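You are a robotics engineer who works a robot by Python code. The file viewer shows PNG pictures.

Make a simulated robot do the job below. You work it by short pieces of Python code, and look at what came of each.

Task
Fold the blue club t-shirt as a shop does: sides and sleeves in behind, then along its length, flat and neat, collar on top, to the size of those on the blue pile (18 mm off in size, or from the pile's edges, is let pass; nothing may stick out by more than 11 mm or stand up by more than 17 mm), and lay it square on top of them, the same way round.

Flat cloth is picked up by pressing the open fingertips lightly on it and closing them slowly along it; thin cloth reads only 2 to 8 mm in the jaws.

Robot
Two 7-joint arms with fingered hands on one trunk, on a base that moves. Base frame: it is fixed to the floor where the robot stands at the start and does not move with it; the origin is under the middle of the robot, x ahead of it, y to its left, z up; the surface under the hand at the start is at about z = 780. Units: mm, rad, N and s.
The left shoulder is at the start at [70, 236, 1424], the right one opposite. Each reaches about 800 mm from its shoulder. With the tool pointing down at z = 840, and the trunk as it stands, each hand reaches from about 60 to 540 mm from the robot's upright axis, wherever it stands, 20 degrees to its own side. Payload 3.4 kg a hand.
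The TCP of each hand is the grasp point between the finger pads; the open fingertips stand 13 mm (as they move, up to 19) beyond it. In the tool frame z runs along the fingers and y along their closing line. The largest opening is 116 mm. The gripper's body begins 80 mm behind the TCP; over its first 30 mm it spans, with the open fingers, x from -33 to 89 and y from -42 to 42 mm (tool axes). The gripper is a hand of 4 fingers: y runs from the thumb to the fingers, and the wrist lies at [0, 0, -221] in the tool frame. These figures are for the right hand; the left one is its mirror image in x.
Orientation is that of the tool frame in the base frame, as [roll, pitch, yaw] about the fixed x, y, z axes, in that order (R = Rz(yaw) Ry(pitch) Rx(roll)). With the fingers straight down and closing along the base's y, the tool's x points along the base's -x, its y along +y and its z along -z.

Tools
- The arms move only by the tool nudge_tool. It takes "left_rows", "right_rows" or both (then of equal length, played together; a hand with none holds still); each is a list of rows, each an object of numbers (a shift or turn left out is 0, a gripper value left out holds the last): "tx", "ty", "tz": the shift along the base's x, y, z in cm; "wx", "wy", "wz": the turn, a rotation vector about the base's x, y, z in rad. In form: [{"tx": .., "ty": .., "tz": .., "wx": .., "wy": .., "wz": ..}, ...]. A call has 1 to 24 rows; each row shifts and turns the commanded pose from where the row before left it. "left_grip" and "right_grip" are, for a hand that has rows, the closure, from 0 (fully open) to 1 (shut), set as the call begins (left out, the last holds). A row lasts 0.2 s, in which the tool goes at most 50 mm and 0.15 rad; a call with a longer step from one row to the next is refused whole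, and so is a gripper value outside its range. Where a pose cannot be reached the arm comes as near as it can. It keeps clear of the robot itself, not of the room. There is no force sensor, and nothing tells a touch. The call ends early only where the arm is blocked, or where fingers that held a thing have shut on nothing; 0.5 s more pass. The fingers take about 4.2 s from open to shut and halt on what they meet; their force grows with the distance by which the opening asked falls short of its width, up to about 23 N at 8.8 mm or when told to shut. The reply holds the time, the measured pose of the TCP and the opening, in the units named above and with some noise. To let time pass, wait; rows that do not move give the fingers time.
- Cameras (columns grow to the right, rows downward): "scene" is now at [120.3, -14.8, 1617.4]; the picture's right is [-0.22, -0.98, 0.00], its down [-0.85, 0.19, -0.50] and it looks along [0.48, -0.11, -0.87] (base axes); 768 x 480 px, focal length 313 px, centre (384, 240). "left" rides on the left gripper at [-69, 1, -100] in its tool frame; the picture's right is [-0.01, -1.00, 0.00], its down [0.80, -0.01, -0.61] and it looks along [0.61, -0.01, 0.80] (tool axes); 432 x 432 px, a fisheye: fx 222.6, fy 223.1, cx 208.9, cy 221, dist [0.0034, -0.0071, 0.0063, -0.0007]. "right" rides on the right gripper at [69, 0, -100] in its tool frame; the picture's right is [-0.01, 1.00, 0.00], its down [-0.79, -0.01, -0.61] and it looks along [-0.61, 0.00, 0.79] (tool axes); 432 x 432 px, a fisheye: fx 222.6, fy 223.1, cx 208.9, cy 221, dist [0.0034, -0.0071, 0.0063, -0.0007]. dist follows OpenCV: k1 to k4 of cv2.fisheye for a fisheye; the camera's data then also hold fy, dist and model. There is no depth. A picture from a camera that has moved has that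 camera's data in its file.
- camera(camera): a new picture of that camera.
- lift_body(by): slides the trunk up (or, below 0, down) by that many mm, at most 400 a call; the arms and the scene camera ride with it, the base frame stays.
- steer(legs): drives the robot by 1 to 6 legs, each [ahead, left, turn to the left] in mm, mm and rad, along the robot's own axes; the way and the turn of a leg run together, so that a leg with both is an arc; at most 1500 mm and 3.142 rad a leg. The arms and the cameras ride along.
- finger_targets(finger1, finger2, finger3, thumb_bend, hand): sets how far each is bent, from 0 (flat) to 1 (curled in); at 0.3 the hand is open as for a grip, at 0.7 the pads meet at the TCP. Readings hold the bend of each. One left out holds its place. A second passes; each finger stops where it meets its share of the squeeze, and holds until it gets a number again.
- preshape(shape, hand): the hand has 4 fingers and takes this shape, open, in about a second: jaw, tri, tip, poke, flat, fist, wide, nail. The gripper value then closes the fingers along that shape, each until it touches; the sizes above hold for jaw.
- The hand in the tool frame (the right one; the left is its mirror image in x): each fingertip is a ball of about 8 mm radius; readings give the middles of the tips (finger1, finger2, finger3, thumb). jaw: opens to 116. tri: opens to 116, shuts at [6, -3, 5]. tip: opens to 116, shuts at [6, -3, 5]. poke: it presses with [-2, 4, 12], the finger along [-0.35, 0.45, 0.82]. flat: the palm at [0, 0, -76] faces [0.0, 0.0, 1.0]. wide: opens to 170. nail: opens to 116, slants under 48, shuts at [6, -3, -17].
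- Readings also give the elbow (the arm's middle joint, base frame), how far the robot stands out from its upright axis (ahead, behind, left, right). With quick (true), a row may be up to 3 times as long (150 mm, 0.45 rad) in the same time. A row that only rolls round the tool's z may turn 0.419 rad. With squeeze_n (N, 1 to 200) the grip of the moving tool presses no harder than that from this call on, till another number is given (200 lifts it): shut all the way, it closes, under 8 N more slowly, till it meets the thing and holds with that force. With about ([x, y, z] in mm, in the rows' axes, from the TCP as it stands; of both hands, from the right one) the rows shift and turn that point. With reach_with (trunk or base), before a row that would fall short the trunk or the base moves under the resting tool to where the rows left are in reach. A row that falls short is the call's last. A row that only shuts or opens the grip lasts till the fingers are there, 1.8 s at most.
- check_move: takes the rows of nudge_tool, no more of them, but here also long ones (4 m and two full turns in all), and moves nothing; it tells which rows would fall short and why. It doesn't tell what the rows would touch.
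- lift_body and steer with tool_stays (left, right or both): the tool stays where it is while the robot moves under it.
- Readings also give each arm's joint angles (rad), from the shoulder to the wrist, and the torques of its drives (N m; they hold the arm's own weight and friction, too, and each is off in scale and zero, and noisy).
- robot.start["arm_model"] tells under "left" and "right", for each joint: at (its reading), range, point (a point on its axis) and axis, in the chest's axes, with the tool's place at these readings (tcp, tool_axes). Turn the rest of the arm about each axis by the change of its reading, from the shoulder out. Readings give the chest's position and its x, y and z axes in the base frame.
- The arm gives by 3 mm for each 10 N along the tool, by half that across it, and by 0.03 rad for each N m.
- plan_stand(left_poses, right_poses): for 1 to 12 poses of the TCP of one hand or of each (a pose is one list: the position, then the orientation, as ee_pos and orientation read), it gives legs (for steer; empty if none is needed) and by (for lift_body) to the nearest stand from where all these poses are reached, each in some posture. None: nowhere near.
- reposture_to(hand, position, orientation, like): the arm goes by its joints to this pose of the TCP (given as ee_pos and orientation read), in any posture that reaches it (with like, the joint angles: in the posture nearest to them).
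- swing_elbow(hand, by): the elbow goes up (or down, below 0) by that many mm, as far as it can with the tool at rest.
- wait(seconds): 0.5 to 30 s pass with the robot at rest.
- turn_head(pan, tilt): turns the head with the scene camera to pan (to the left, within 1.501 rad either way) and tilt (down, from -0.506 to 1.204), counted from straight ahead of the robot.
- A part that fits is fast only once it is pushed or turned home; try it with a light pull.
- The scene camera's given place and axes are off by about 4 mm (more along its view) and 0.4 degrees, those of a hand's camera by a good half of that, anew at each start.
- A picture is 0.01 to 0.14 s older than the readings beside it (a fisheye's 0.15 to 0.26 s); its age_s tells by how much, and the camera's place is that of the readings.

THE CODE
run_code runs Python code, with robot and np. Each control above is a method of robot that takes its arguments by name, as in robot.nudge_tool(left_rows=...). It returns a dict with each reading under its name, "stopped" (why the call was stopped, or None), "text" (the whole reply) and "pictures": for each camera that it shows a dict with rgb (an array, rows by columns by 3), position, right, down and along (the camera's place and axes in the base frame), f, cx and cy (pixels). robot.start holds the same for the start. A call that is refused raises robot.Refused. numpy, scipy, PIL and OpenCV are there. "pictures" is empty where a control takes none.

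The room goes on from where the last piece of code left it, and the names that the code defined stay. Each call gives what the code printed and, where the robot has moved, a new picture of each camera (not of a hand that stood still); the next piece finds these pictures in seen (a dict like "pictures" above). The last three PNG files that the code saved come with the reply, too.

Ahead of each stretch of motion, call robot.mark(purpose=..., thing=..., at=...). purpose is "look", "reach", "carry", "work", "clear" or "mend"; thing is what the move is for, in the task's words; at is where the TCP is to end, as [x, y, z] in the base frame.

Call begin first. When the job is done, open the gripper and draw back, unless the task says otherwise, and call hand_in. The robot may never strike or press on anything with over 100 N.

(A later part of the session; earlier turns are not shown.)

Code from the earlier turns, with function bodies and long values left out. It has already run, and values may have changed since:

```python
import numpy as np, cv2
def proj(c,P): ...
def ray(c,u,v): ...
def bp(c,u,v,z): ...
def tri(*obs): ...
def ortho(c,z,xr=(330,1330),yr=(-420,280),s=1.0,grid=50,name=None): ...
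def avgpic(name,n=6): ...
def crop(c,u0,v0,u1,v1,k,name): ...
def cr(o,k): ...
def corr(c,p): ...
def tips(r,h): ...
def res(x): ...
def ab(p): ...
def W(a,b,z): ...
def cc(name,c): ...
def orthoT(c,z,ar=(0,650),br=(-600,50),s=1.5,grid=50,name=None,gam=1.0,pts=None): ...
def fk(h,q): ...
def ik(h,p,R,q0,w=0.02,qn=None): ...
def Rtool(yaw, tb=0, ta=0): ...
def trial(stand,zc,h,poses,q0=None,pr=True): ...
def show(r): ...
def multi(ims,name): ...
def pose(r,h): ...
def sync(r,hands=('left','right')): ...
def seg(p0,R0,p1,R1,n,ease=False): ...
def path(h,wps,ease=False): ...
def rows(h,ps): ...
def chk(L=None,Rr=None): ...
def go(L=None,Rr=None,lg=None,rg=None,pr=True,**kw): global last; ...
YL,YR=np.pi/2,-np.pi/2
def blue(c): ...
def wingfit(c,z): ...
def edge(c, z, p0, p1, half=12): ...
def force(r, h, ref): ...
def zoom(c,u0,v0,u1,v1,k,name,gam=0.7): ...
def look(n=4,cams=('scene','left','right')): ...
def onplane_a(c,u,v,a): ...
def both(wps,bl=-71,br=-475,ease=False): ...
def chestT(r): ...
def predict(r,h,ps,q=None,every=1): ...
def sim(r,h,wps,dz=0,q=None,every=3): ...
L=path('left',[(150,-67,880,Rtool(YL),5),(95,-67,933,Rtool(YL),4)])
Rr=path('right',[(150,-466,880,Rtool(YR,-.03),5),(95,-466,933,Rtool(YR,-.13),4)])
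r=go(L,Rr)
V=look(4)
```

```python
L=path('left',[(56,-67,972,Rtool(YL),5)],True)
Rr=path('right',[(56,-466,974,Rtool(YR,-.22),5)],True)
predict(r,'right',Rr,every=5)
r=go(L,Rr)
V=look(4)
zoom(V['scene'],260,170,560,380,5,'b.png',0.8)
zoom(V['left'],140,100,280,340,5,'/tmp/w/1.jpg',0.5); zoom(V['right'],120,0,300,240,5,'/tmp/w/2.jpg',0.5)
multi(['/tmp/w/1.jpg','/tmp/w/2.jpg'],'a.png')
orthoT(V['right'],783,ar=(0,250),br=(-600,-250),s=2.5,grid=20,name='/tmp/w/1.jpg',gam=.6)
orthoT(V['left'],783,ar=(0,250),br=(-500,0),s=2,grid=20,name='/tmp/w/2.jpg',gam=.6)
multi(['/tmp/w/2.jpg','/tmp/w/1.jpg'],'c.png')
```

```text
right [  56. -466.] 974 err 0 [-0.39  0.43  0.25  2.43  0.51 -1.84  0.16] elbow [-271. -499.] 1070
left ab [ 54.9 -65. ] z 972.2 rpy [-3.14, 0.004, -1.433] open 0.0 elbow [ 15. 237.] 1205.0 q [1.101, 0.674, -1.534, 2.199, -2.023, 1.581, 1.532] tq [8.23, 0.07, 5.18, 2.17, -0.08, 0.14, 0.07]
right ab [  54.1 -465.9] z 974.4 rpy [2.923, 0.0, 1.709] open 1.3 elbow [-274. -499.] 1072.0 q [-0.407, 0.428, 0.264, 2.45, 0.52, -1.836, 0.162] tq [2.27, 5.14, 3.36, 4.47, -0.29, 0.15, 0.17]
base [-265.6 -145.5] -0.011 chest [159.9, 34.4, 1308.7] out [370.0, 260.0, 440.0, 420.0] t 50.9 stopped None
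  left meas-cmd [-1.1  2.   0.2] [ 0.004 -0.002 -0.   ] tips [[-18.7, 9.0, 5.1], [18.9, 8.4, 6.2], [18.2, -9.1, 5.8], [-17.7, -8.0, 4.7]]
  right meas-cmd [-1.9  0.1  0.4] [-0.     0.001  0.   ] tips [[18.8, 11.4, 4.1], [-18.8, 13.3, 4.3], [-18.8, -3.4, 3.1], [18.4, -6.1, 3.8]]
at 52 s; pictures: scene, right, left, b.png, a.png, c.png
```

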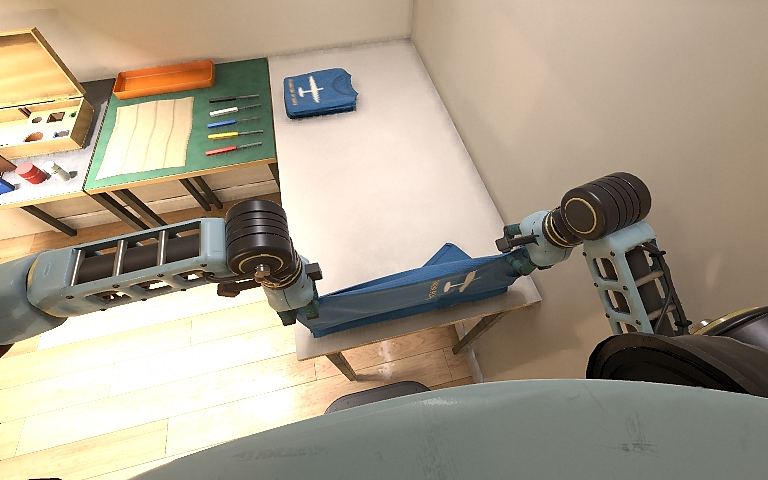

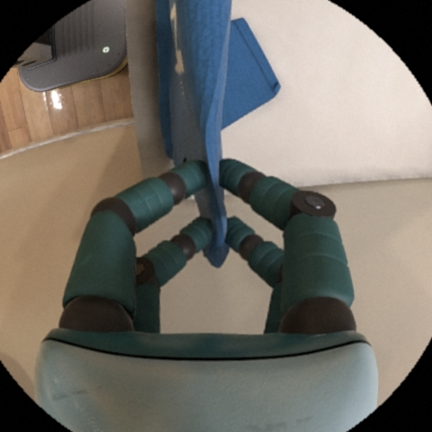

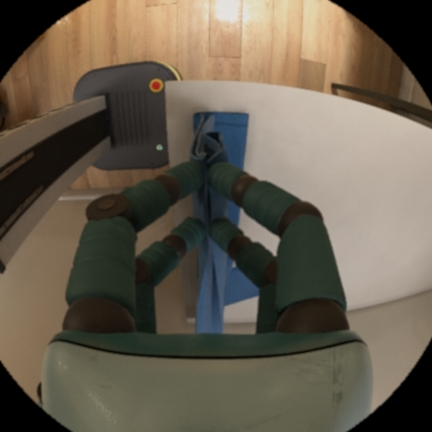

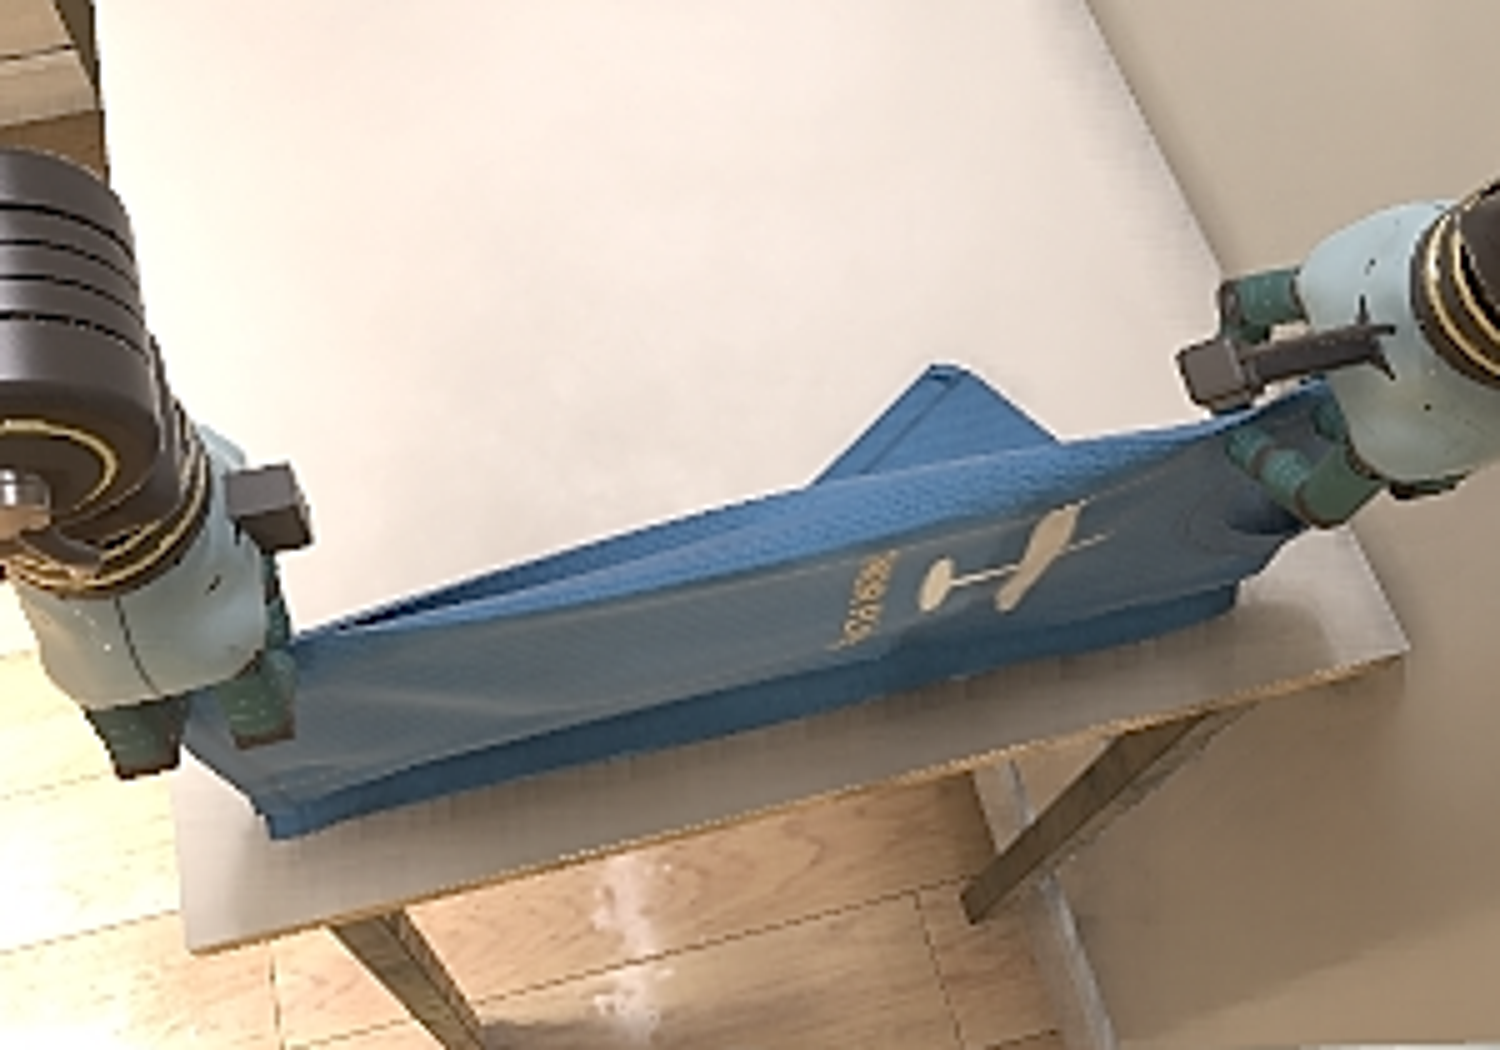

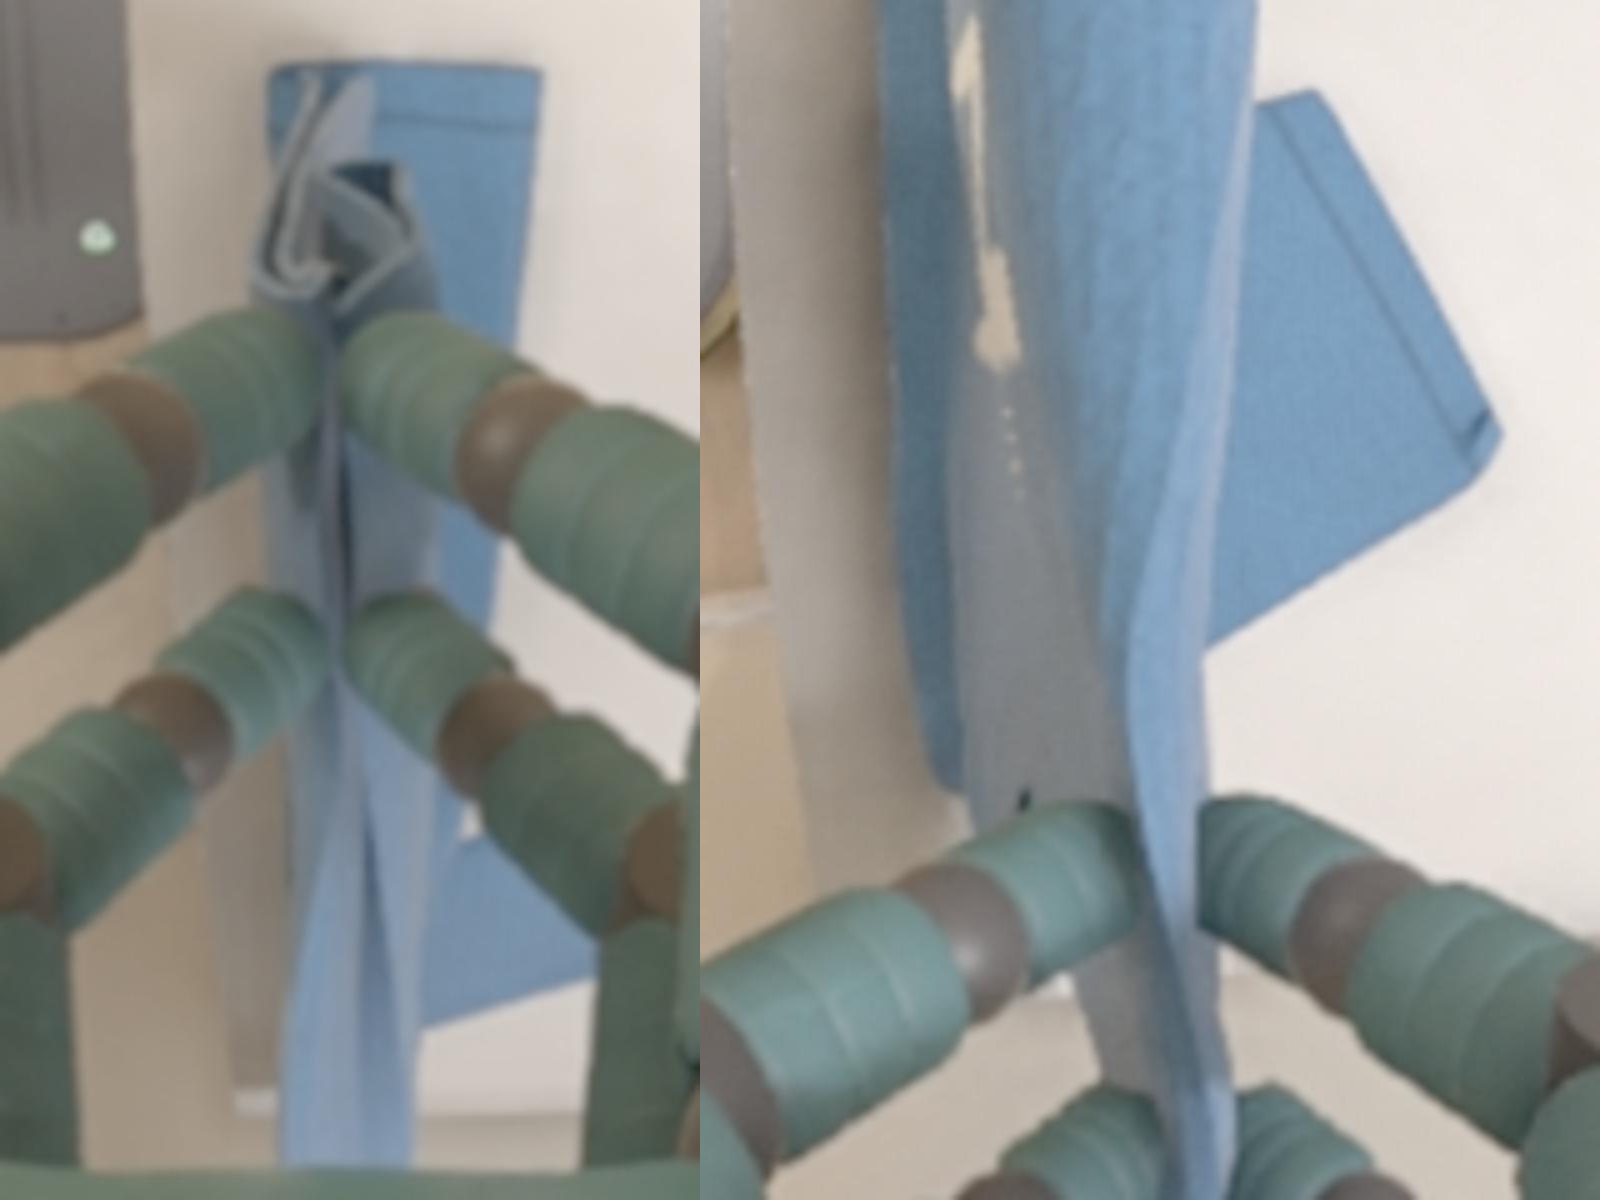

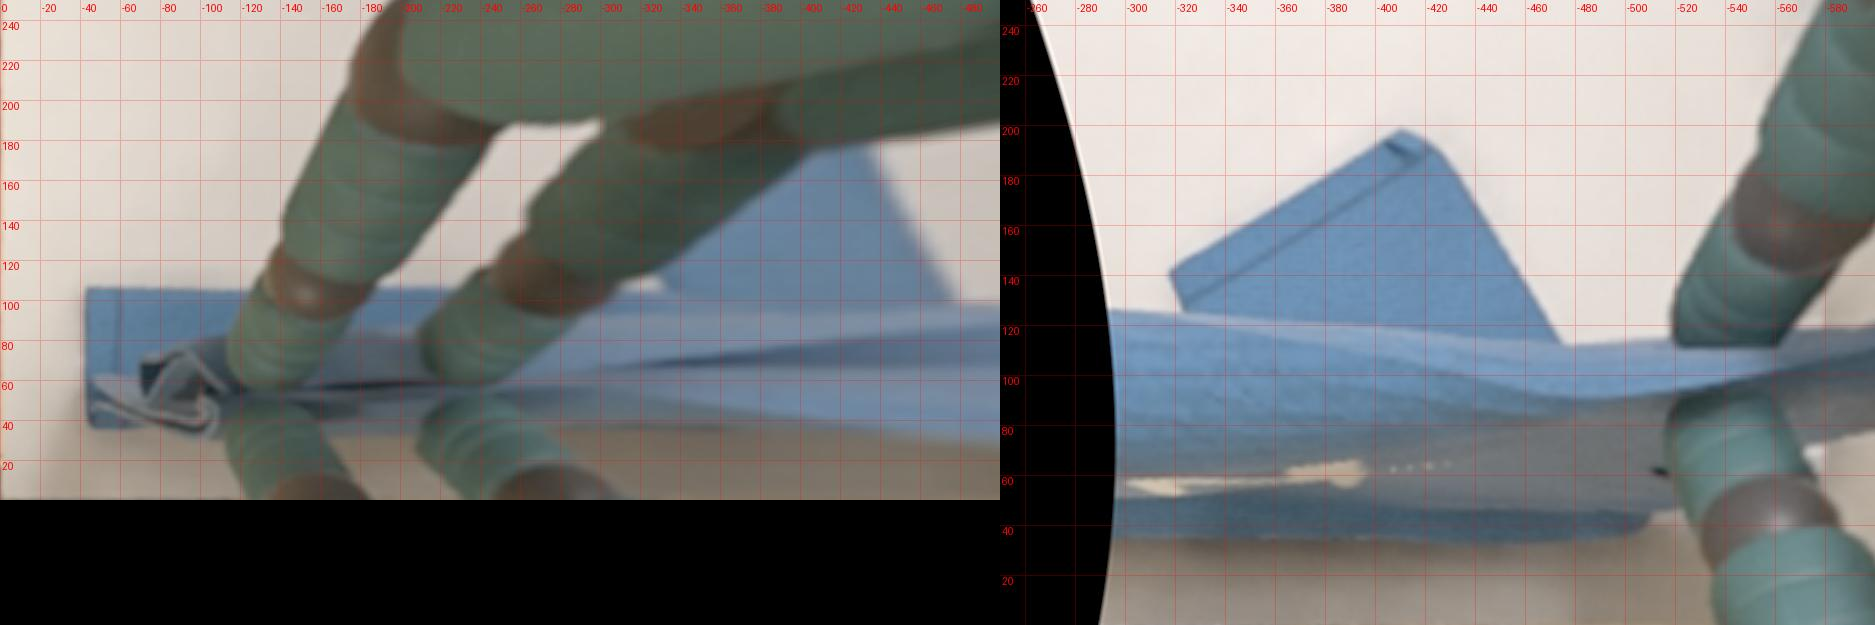

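```python
L=path('left',[(52,-67,981,Rtool(YL),2),(62,-67,975,Rtool(YL),1),(82,-67,959,Rtool(YL),2),(152,-67,876,Rtool(YL,.08),8)])
Rr=path('right',[(53,-466,983,Rtool(YR,-.23),2),(63,-466,976,Rtool(YR,-.2),1),(83,-466,959,Rtool(YR,-.13),2),(153,-466,876,Rtool(YR,.08),8)])
predict(r,'right',Rr,every=2)
r=go(L,Rr)
V=look(4)
zoom(V['scene'],260,170,560,380,5,'b.png',0.8)
zoom(V['left'],140,100,280,340,5,'/tmp/w/1.jpg',0.5); zoom(V['right'],120,0,300,240,5,'/tmp/w/2.jpg',0.5)
multi(['/tmp/w/1.jpg','/tmp/w/2.jpg'],'a.png')
orthoT(V['right'],783,ar=(0,250),br=(-600,-250),s=2.5,grid=20,name='/tmp/w/1.jpg',gam=.6)
orthoT(V['left'],783,ar=(0,250),br=(-500,0),s=2,grid=20,name='/tmp/w/2.jpg',gam=.6)
multi(['/tmp/w/2.jpg','/tmp/w/1.jpg'],'c.png')
```

```text
right [  53. -466.] 983 err 0 [-0.39  0.43  0.27  2.46  0.53 -1.85  0.17] elbow [-272. -501.] 1071
right [  73. -466.] 968 err 0 [-0.27  0.46  0.18  2.33  0.52 -1.89  0.18] elbow [-241. -505.] 1067
right [  92. -466.] 949 err 0 [-0.16  0.46  0.1   2.19  0.5  -1.9   0.18] elbow [-215. -505.] 1064
right [ 109. -466.] 928 err 0 [-0.07  0.46  0.04  2.04  0.49 -1.89  0.17] elbow [-192. -503.] 1062
right [ 127. -466.] 907 err 0 [ 0.03  0.44 -0.03  1.89  0.47 -1.87  0.15] elbow [-169. -498.] 1062
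right [ 144. -466.] 886 err 0 [ 0.12  0.42 -0.08  1.72  0.45 -1.85  0.13] elbow [-145. -492.] 1064
right [ 153. -466.] 876 err 0 [ 0.18  0.41 -0.11  1.63  0.44 -1.84  0.11] elbow [-132. -488.] 1066
left ab [ 59.9 -64.7] z 974.9 rpy [-3.14, 0.004, -1.433] open 0.0 elbow [ 16. 237.] 1206.0 q [1.107, 0.672, -1.524, 2.187, -2.011, 1.583, 1.518] tq [9.14, 0.79, 5.53, 1.87, 0.02, 0.2, 0.05]
right ab [  59.7 -464.8] z 975.2 rpy [2.948, -0.003, 1.705] open 1.3 elbow [-262. -517.] 1078.0 q [-0.37, 0.503, 0.232, 2.419, 0.574, -1.843, 0.23] tq [2.61, 5.53, 3.75, 4.29, -0.26, 0.15, 0.12]
base [-265.6 -145.5] -0.011 chest [159.6, 34.7, 1308.6] out [380.0, 260.0, 440.0, 440.0] t 53.0 stopped stopped in row 5 (right hand): the arm was blocked; the commanded pose is now the measured one
  left meas-cmd [-92.1   2.3  98.9] [ 0.004 -0.082 -0.   ] tips [[-18.7, 9.0, 5.1], [18.9, 8.4, 6.2], [18.2, -9.1, 5.8], [-17.7, -8.0, 4.7]]
  right meas-cmd [-93.3   1.2  99.2] [ 0.002 -0.274 -0.004] tips [[18.8, 11.4, 4.1], [-18.8, 13.3, 4.3], [-18.8, -3.4, 3.1], [18.4, -6.1, 3.8]]
clock: 53.0
left_ee_pos: [471.0, 157.5, 974.9]
left_orientation: [-3.14, 0.004, -1.433]
left_opening: 0.0
left_shape: jaw
left_bend: [0.69, 0.7, 0.69, 0.7]
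left_fingertips: [[-18.7, 9.0, 5.1], [18.9, 8.4, 6.2], [18.2, -9.1, 5.8], [-17.7, -8.0, 4.7]]
left_joint angles: [1.107, 0.672, -1.524, 2.187, -2.011, 1.583, 1.518]
left_joint torques: [9.14, 0.79, 5.53, 1.87, 0.02, 0.2, 0.05]
left_elbow: [386.0, 450.1, 1206.0]
right_ee_pos: [525.9, -238.9, 975.2]
right_orientation: [2.948, -0.003, 1.705]
right_opening: 1.3
right_shape: jaw
right_bend: [0.68, 0.66, 0.72, 0.71]
right_fingertips: [[18.8, 11.4, 4.1], [-18.8, 13.3, 4.3], [-18.8, -3.4, 3.1], [18.4, -6.1, 3.8]]
right_joint angles: [-0.37, 0.503, 0.232, 2.419, 0.574, -1.843, 0.23]
right_joint torques: [2.61, 5.53, 3.75, 4.29, -0.26, 0.15, 0.12]
right_elbow: [214.0, -335.0, 1078.0]
left joints allow a turn about the tool's z of: [4.538, -1.745]
right joints allow a turn about the tool's z of: [3.142, -3.84]
trunk travel left (down, up): [-815.0, 125.0]
robot x, y, heading: [159.7, 32.6, 0.127]
stands out: [380.0, 260.0, 440.0, 440.0]
chest position: [159.6, 34.7, 1308.6]
chest axes: [[0.9924, 0.1234, -0.0015], [-0.1234, 0.9924, 0.0002], [0.0015, 0.0, 1.0]]
head pan, tilt: [-0.22, 1.049]
stopped in row 5 (right hand): the arm was blocked; the commanded pose is now the measured one
at 54 s; pictures: scene, right, left, b.png, a.png, c.png
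```

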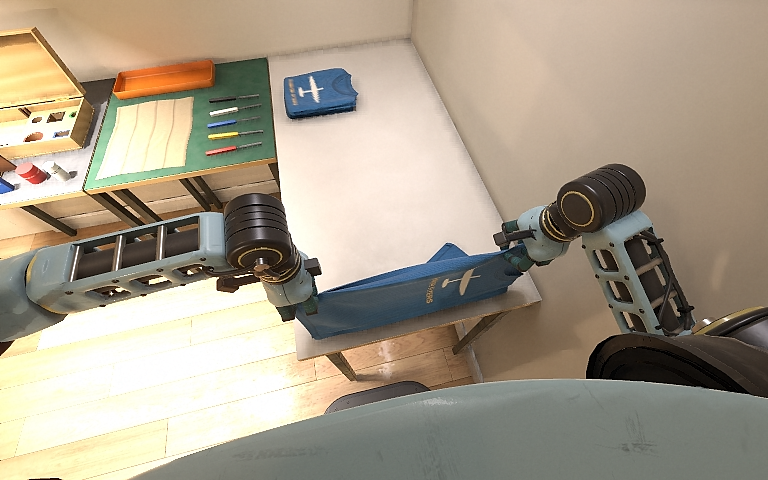

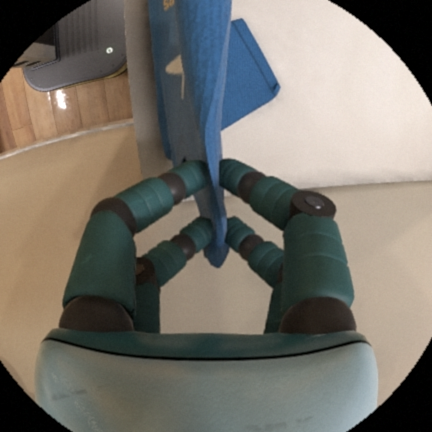

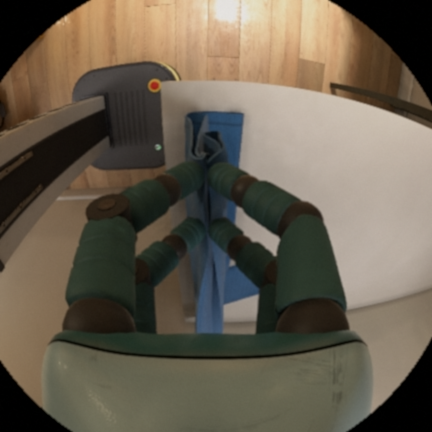

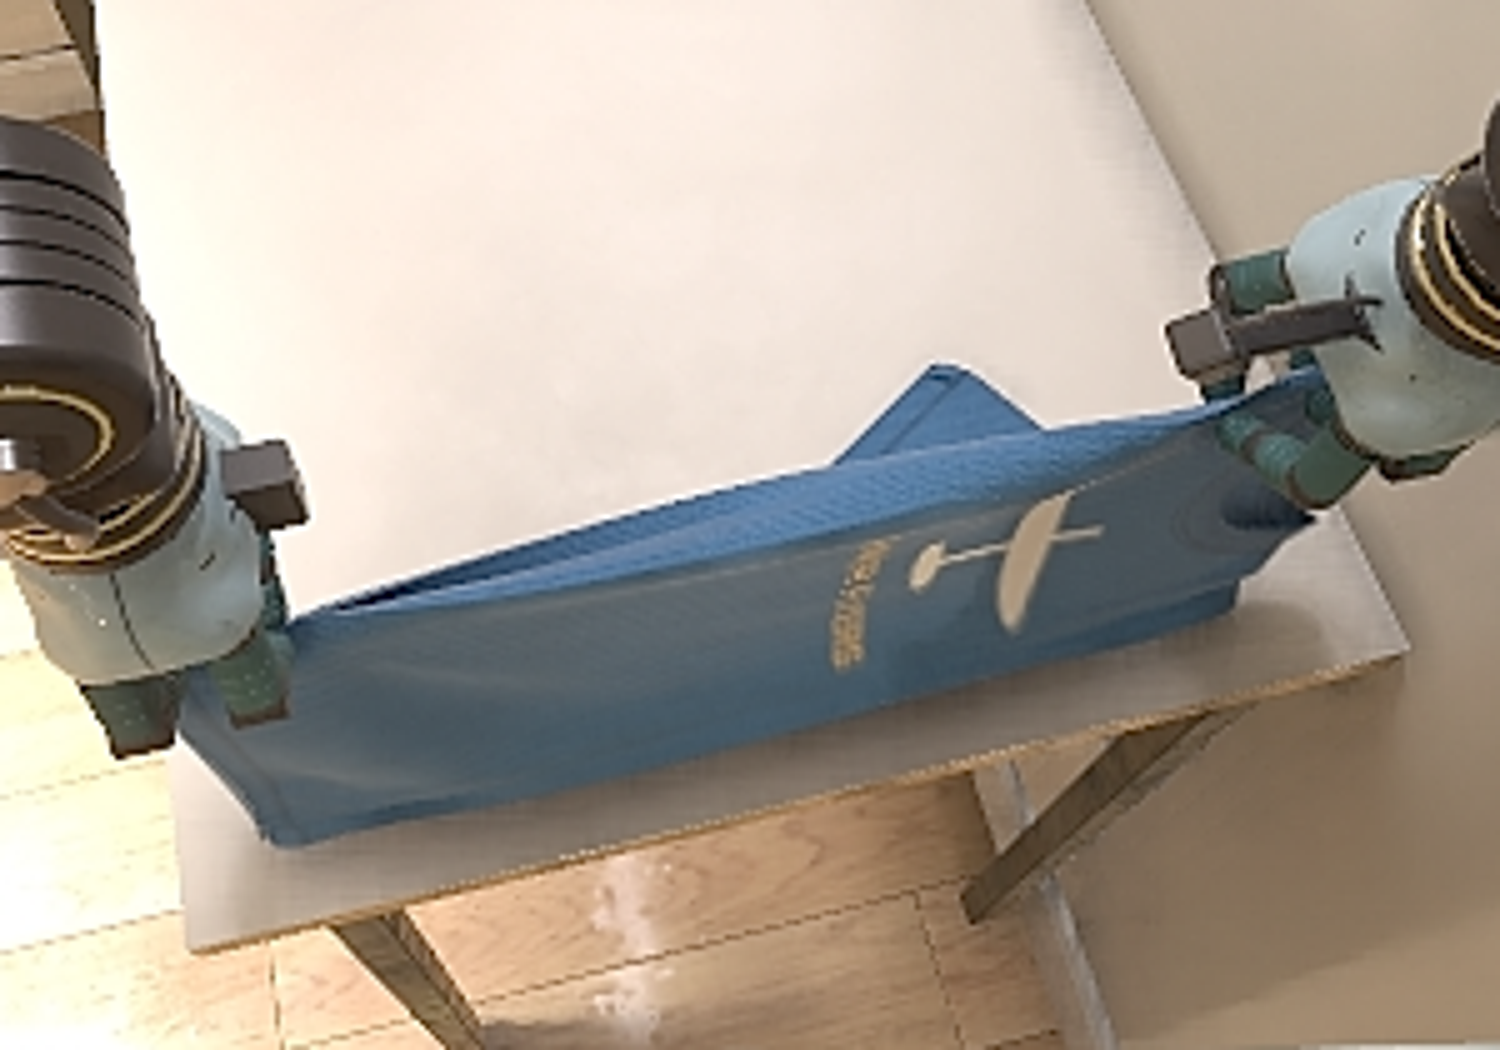

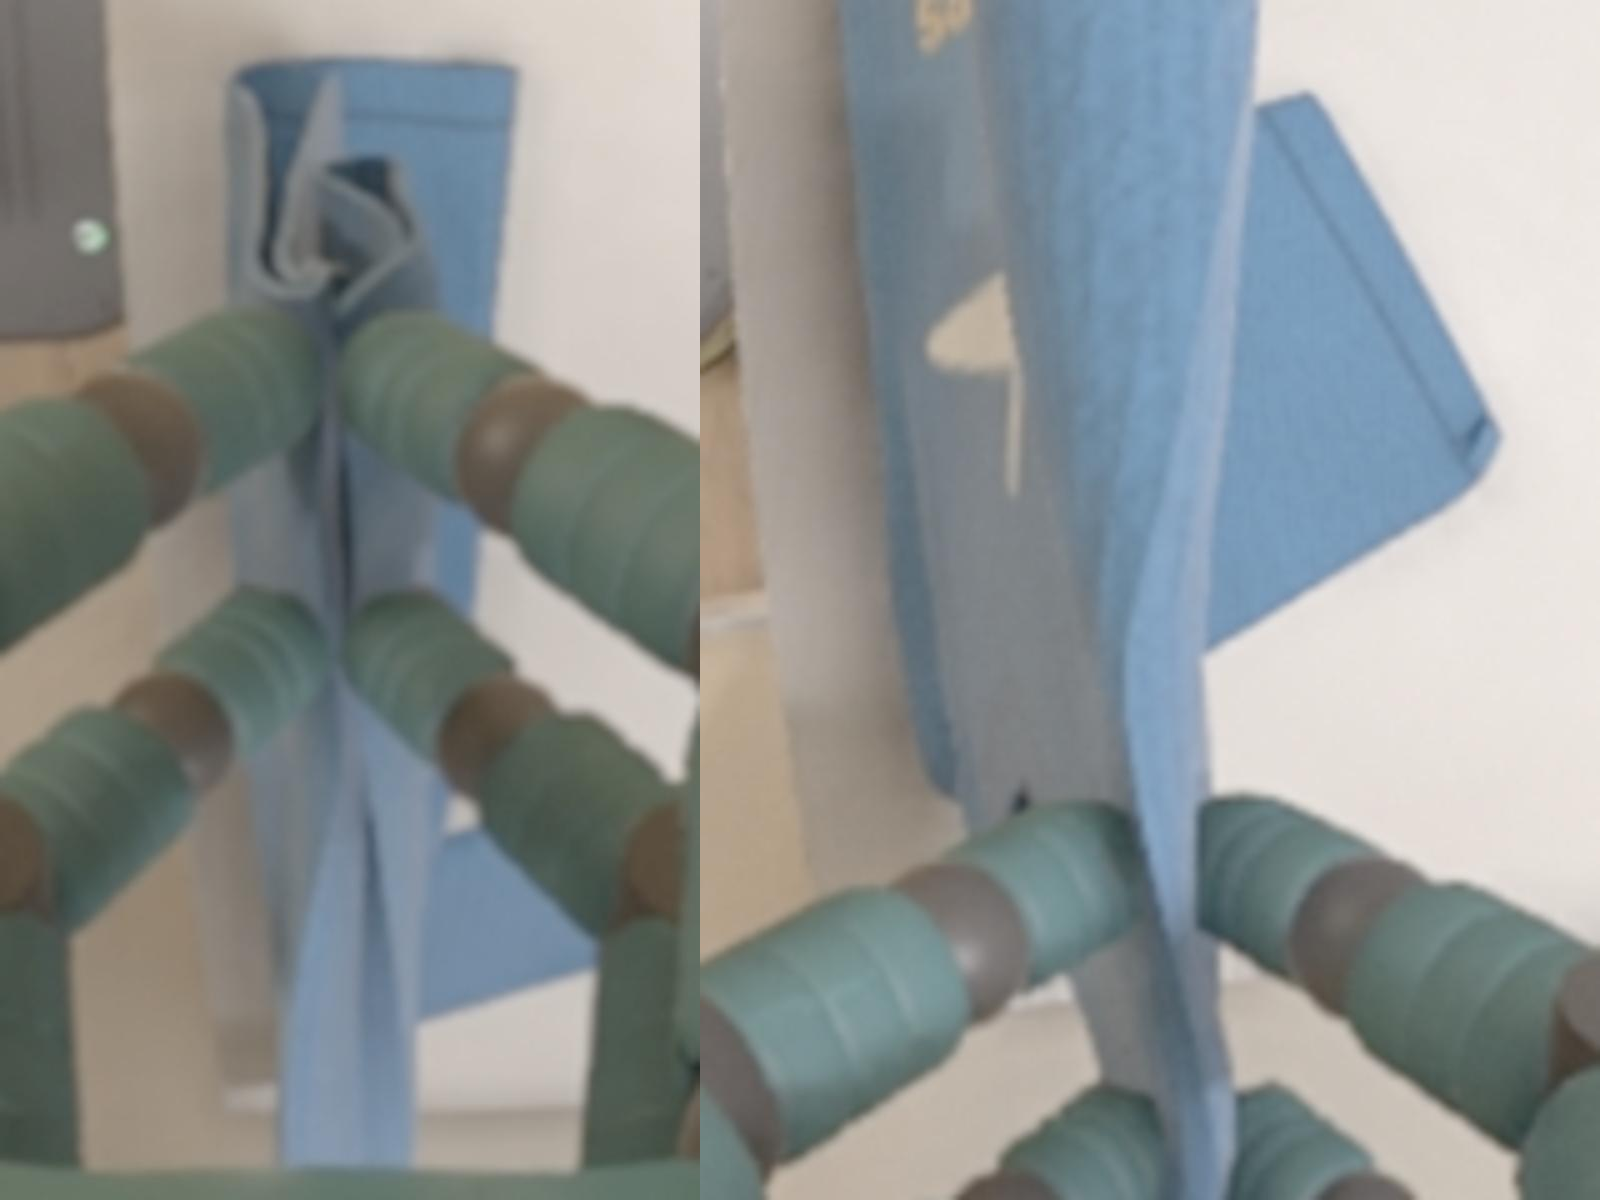

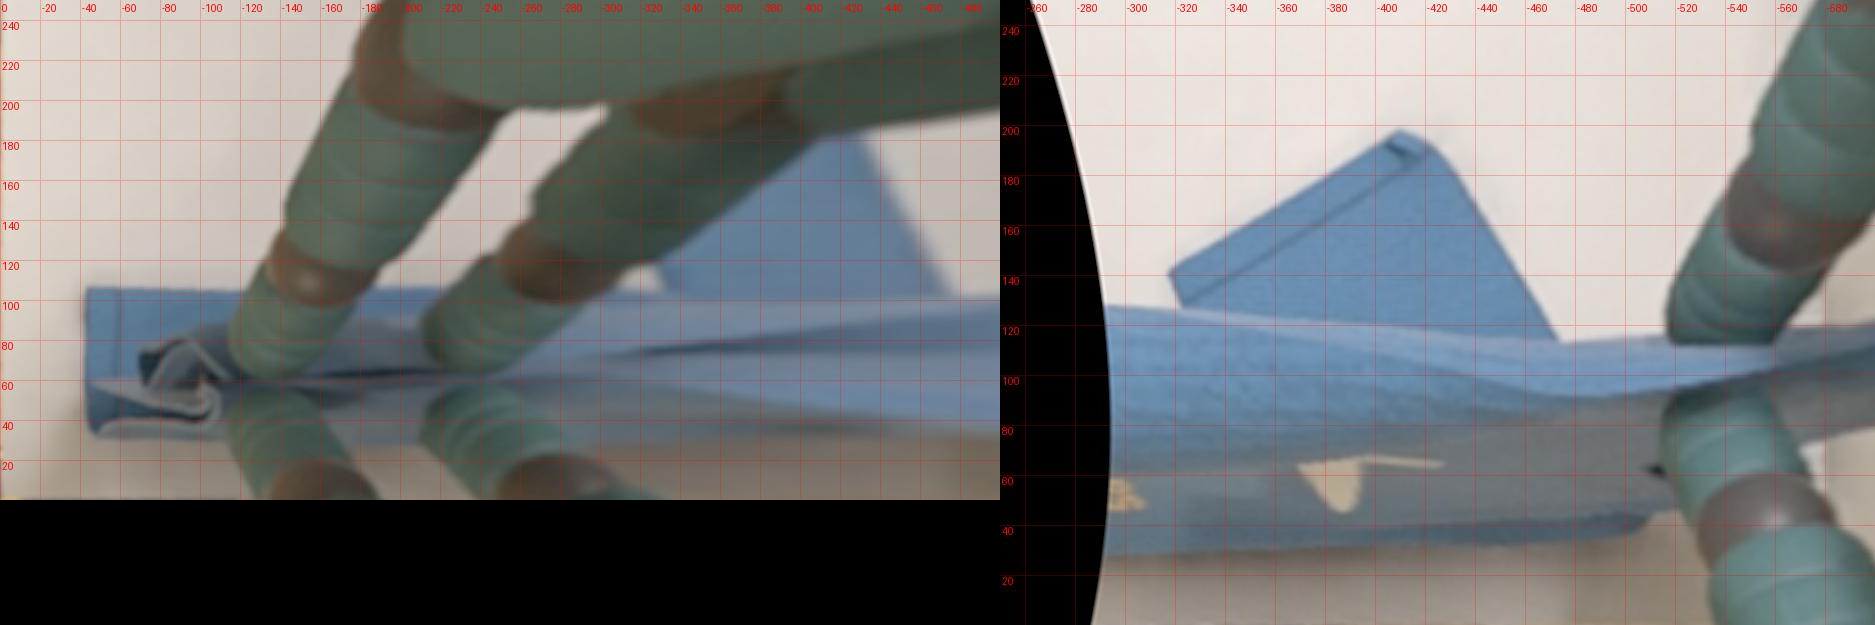

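```python
robot.mark(purpose='mend',thing='right elbow clear of the wall',at=r['right_ee_pos'])
r=robot.swing_elbow(hand='right',by=-20); show(r)
sync(r)
L=path('left',[(81,-66,959,Rtool(YL),2),(151,-66,876,Rtool(YL,.08),8)])
Rr=path('right',[(81,-465,959,Rtool(YR,-.24),2),(151,-465,876,Rtool(YR,-.03),8)])
predict(r,'right',Rr,every=1)
```

```text
left ab [ 60.6 -65.2] z 975.1 rpy [-3.14, 0.004, -1.433] open 0.0 elbow [ 16. 237.] 1206.0 q [1.108, 0.67, -1.522, 2.185, -2.007, 1.585, 1.517] tq [9.05, 0.84, 5.43, 2.08, -0.03, 0.11, 0.01]
right ab [  59.8 -465.1] z 975.1 rpy [2.948, -0.003, 1.707] open 1.3 elbow [-258. -477.] 1057.0 q [-0.325, 0.339, 0.258, 2.419, 0.452, -1.923, 0.087] tq [3.58, 3.69, 2.67, 4.54, -0.34, 0.18, 0.14]
base [-265.6 -145.5] -0.011 chest [159.8, 34.4, 1308.2] out [380.0, 260.0, 440.0, 400.0] t 55.4 stopped None
right [  70. -465.] 967 err 0 [-0.3   0.34  0.23  2.37  0.43 -1.87  0.08] elbow [-254. -477.] 1056
right [  81. -465.] 959 err 0 [-0.3   0.34  0.21  2.34  0.41 -1.82  0.07] elbow [-252. -476.] 1055
right [  90. -465.] 949 err 0 [-0.25  0.34  0.18  2.27  0.4  -1.82  0.08] elbow [-241. -477.] 1053
right [  98. -465.] 938 err 0 [-0.21  0.35  0.15  2.2   0.39 -1.82  0.08] elbow [-229. -477.] 1052
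right [ 107. -465.] 928 err 0 [-0.16  0.35  0.12  2.13  0.38 -1.82  0.08] elbow [-218. -477.] 1051
right [ 116. -465.] 918 err 0 [-0.12  0.35  0.09  2.06  0.37 -1.81  0.07] elbow [-206. -476.] 1050
right [ 125. -465.] 907 err 0 [-0.07  0.35  0.07  1.99  0.36 -1.81  0.07] elbow [-194. -475.] 1050
right [ 133. -465.] 897 err 0 [-0.03  0.34  0.04  1.91  0.36 -1.8   0.06] elbow [-182. -474.] 1050
right [ 142. -465.] 886 err 0 [ 0.02  0.34  0.02  1.83  0.35 -1.79  0.06] elbow [-170. -472.] 1051
right [ 151. -465.] 876 err 0 [ 0.07  0.33 -0.01  1.75  0.34 -1.78  0.05] elbow [-157. -470.] 1052
at 56 s; pictures: scene
```

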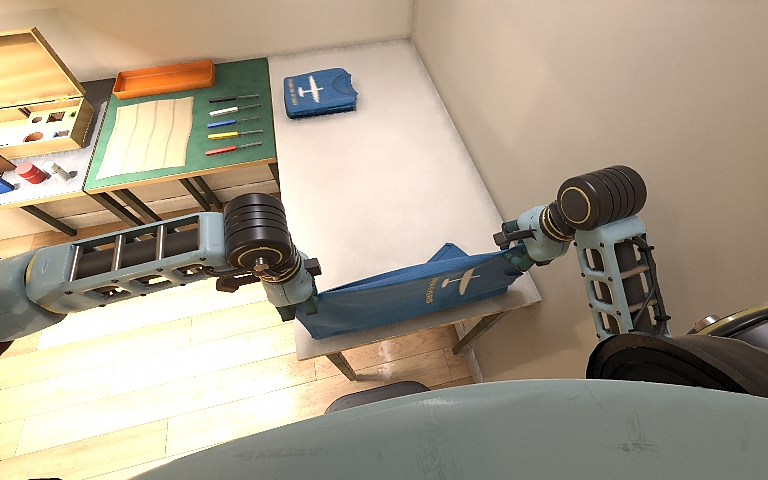

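```python
robot.mark(purpose='work',thing='blue club t-shirt: fold far side and sleeve in behind',at=W(216,-465,800).tolist())
L=path('left',[(68,-66,970,Rtool(YL),1),(82,-66,959,Rtool(YL),1),(100,-66,939,Rtool(YL,.02),2)])
Rr=path('right',[(68,-464,970,Rtool(YR,-.335),1),(82,-464,959,Rtool(YR,-.32),1),(100,-464,939,Rtool(YR,-.25),2)])
predict(r,'right',Rr,every=1)
r=go(L,Rr)
if not r['stopped'] and ab(np.array(r['right_elbow']))[1]>-495:
    L=path('left',[(151,-66,876,Rtool(YL,.1),6)])
    Rr=path('right',[(151,-464,876,Rtool(YR,-.04),6)])
    r=go(L,Rr)
def views(sc=(260,170,560,380)):
    global V
    V=look(4)
    zoom(V['scene'],*sc,5,'b.png',0.8)
    zoom(V['left'],140,100,280,340,5,'/tmp/w/1.jpg',0.5); zoom(V['right'],120,0,300,240,5,'/tmp/w/2.jpg',0.5)
    multi(['/tmp/w/1.jpg','/tmp/w/2.jpg'],'a.png')
views()
```

```text
right [  68. -464.] 970 err 0 [-0.43  0.3   0.28  2.45  0.41 -1.72  0.05] elbow [-286. -467.] 1060
right [  82. -464.] 959 err 0 [-0.37  0.31  0.24  2.38  0.39 -1.72  0.05] elbow [-271. -469.] 1057
right [  91. -464.] 949 err 0 [-0.31  0.32  0.2   2.31  0.38 -1.73  0.06] elbow [-256. -471.] 1054
right [ 100. -464.] 939 err 0 [-0.26  0.32  0.17  2.24  0.37 -1.75  0.06] elbow [-242. -472.] 1052
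left ab [ 99.8 -66.1] z 938.6 rpy [3.122, 0.002, -1.435] open 0.0 elbow [ 19. 225.] 1197.0 q [1.08, 0.623, -1.538, 1.976, -2.021, 1.499, 1.375] tq [9.28, 0.1, 5.74, 1.83, -0.1, 0.0, 0.05]
right ab [ 100.3 -463.9] z 939.1 rpy [2.889, -0.003, 1.705] open 1.5 elbow [-245. -472.] 1053.0 q [-0.274, 0.328, 0.176, 2.257, 0.382, -1.742, 0.068] tq [4.03, 4.11, 2.73, 4.68, -0.24, 0.37, 0.11]
base [-265.6 -145.5] -0.011 chest [160.1, 34.5, 1308.2] out [420.0, 260.0, 430.0, 390.0] t 57.2 stopped None
  left meas-cmd [-0.2 -0.1 -0.4] [ 0.002 -0.    -0.002] tips [[-18.7, 9.0, 5.1], [18.9, 8.4, 6.2], [18.2, -9.1, 5.8], [-17.7, -8.0, 4.7]]
  right meas-cmd [0.3 0.1 0.1] [ 0.003 -0.003 -0.004] tips [[18.8, 11.4, 4.1], [-18.8, 13.3, 4.3], [-18.8, -3.4, 3.1], [18.4, -6.1, 3.8]]
left ab [150.2 -66.1] z 876.2 rpy [3.037, -0.004, -1.435] open 0.0 elbow [ 27. 191.] 1177.0 q [1.028, 0.487, -1.545, 1.566, -1.96, 1.389, 1.121] tq [10.87, 0.08, 5.64, 1.78, -0.02, 0.04, 0.02]
right ab [ 150.7 -463.4] z 876.2 rpy [3.098, -0.004, 1.703] open 1.3 elbow [-162. -470.] 1051.0 q [0.044, 0.332, 0.003, 1.784, 0.344, -1.77, 0.058] tq [7.61, 4.6, 2.98, 4.67, -0.15, 0.16, 0.11]
base [-265.6 -145.5] -0.011 chest [160.4, 34.6, 1308.2] out [490.0, 260.0, 400.0, 380.0] t 59.4 stopped None
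  left meas-cmd [-0.8 -0.1  0.2] [-0.004  0.005 -0.002] tips [[-18.7, 9.0, 5.1], [18.9, 8.4, 6.2], [18.2, -9.1, 5.8], [-17.7, -8.0, 4.7]]
  right meas-cmd [-0.3  0.6  0.2] [ 0.004 -0.004 -0.006] tips [[18.8, 11.4, 4.1], [-18.8, 13.3, 4.3], [-18.8, -3.4, 3.1], [18.4, -6.1, 3.8]]
at 59 s; pictures: scene, right, left, b.png, a.png
```

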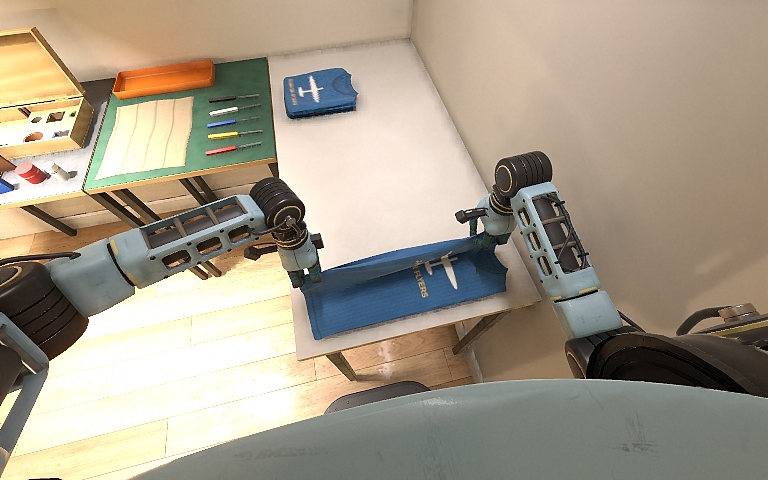

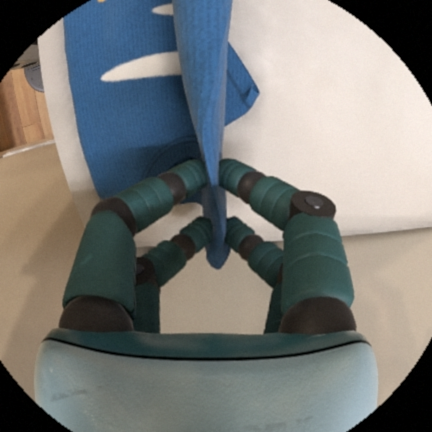

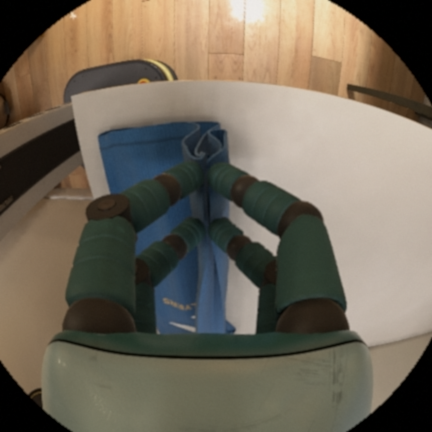

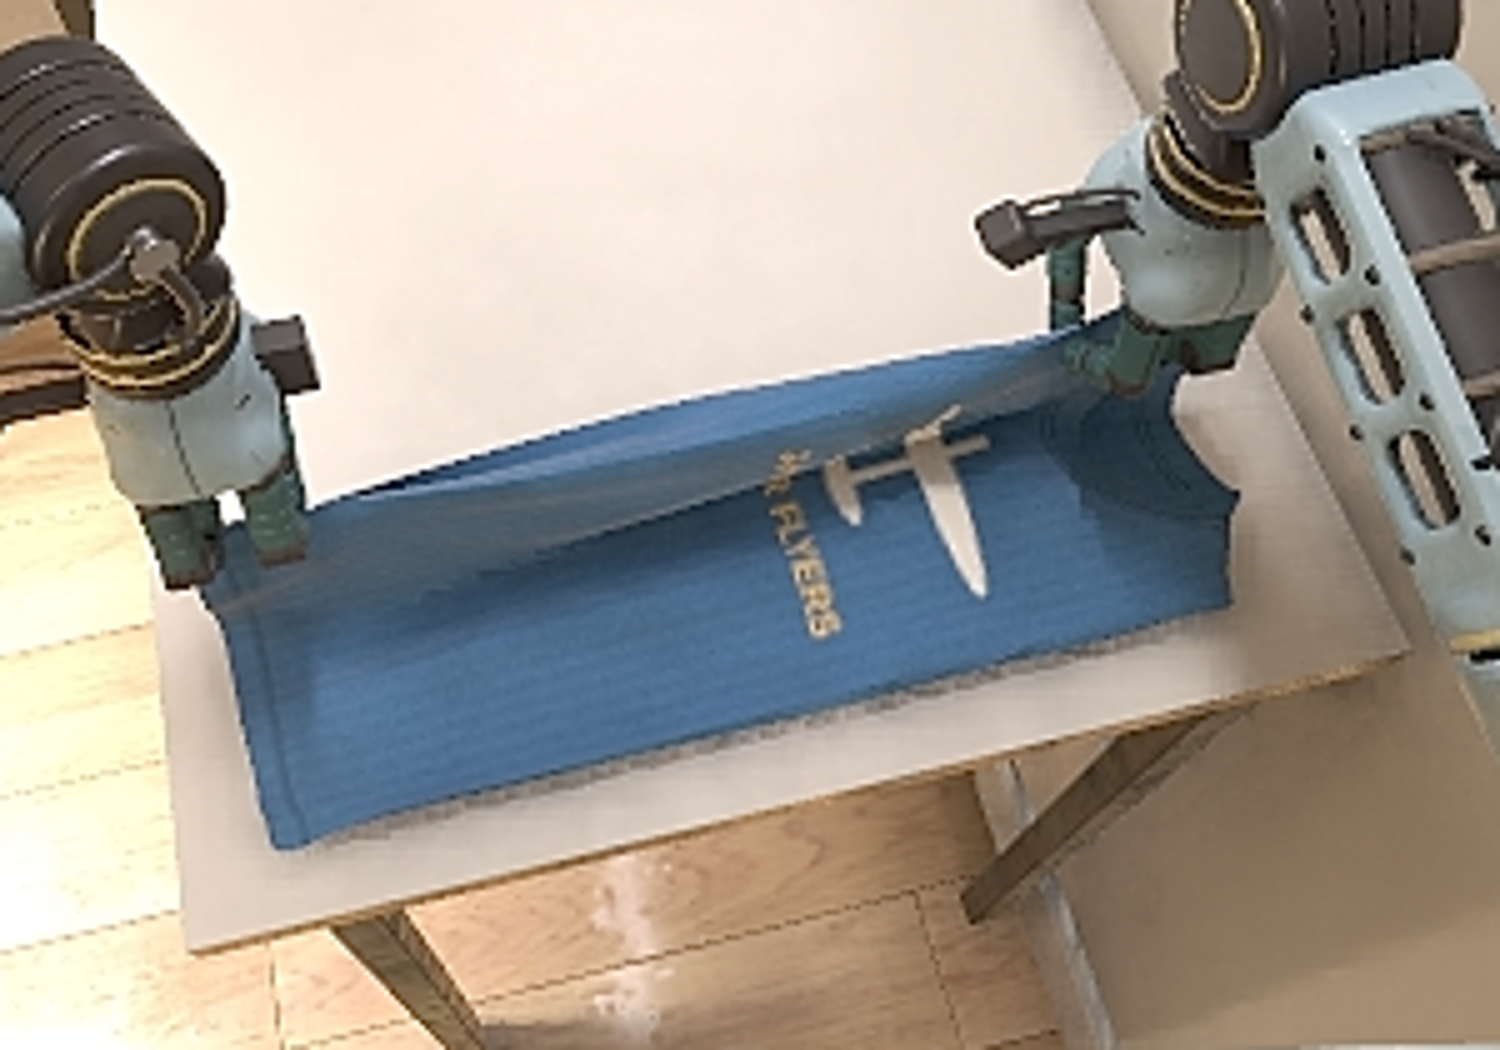

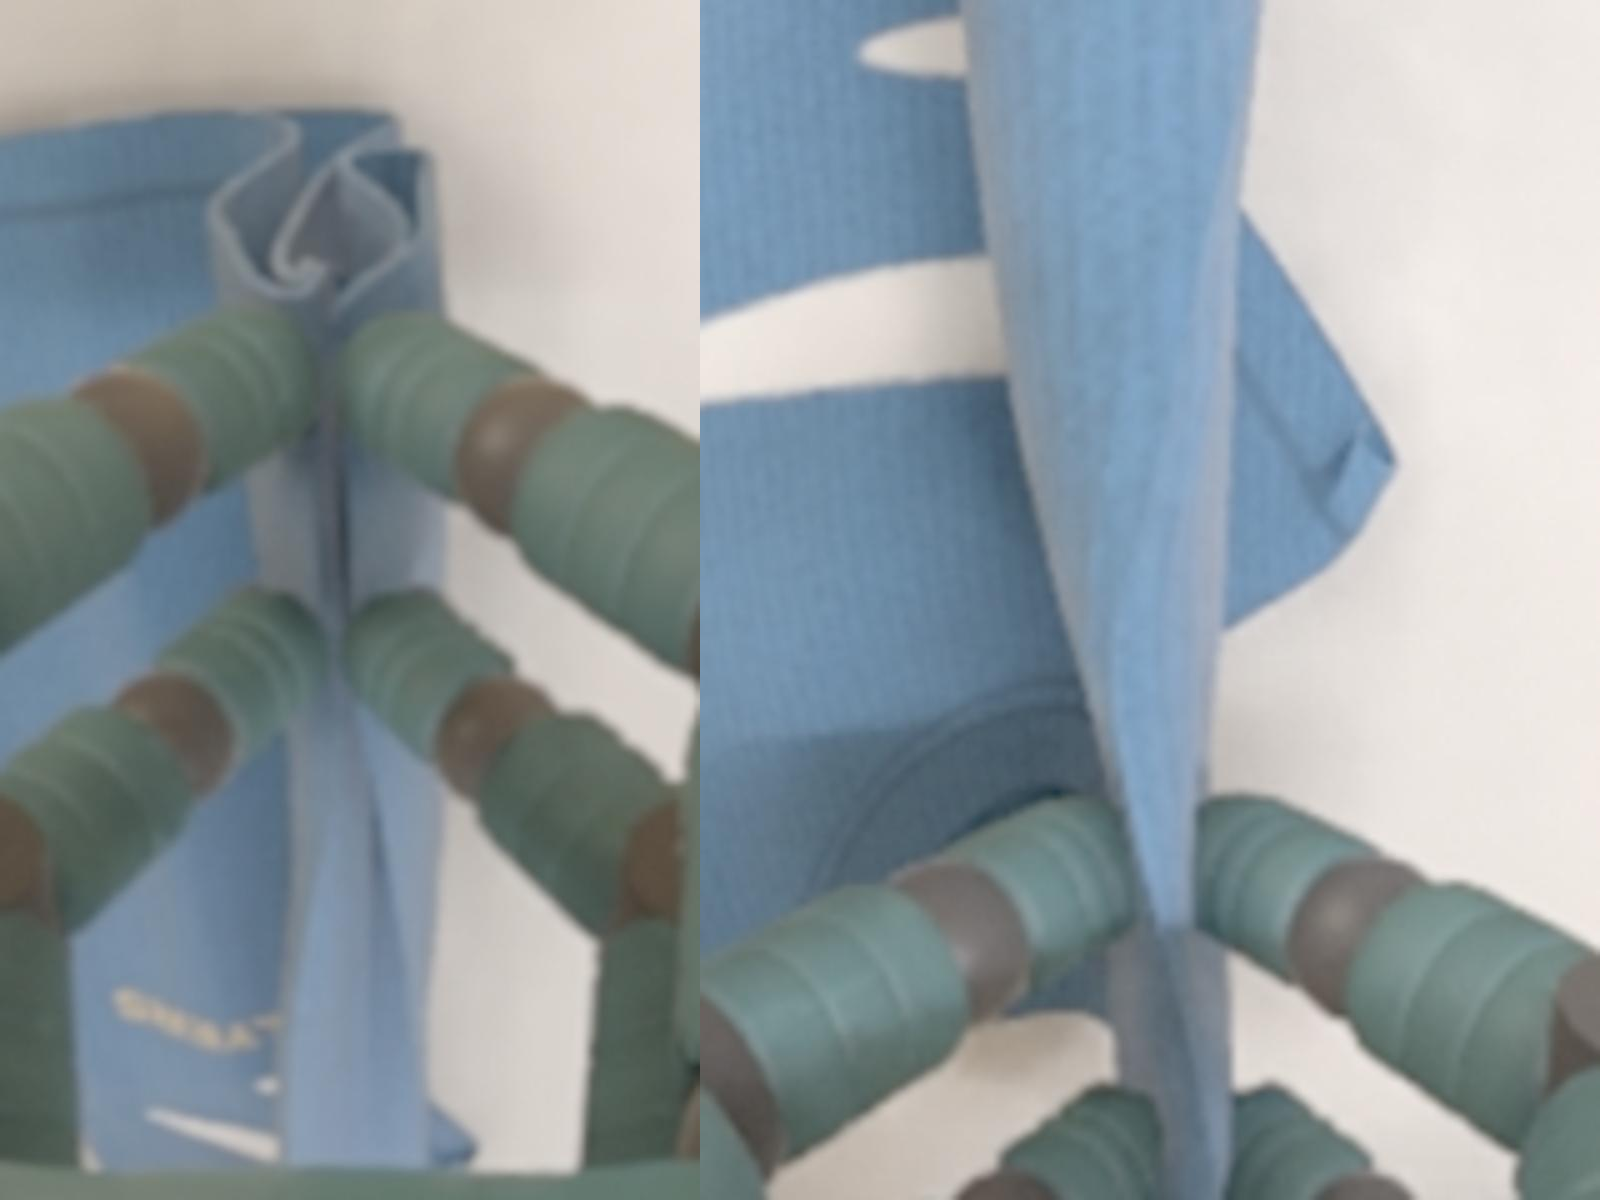

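```python
orthoT(V['scene'],788,ar=(-20,300),br=(-600,20),s=2.2,grid=20,name='a.png')
orthoT(V['right'],788,ar=(0,250),br=(-600,-250),s=2.5,grid=20,name='/tmp/w/1.jpg',gam=.6)
orthoT(V['left'],788,ar=(0,250),br=(-350,0),s=2.5,grid=20,name='/tmp/w/2.jpg',gam=.6)
multi(['/tmp/w/2.jpg','/tmp/w/1.jpg'],'c.png')
```

```text
at 59 s; pictures: a.png, c.png
```

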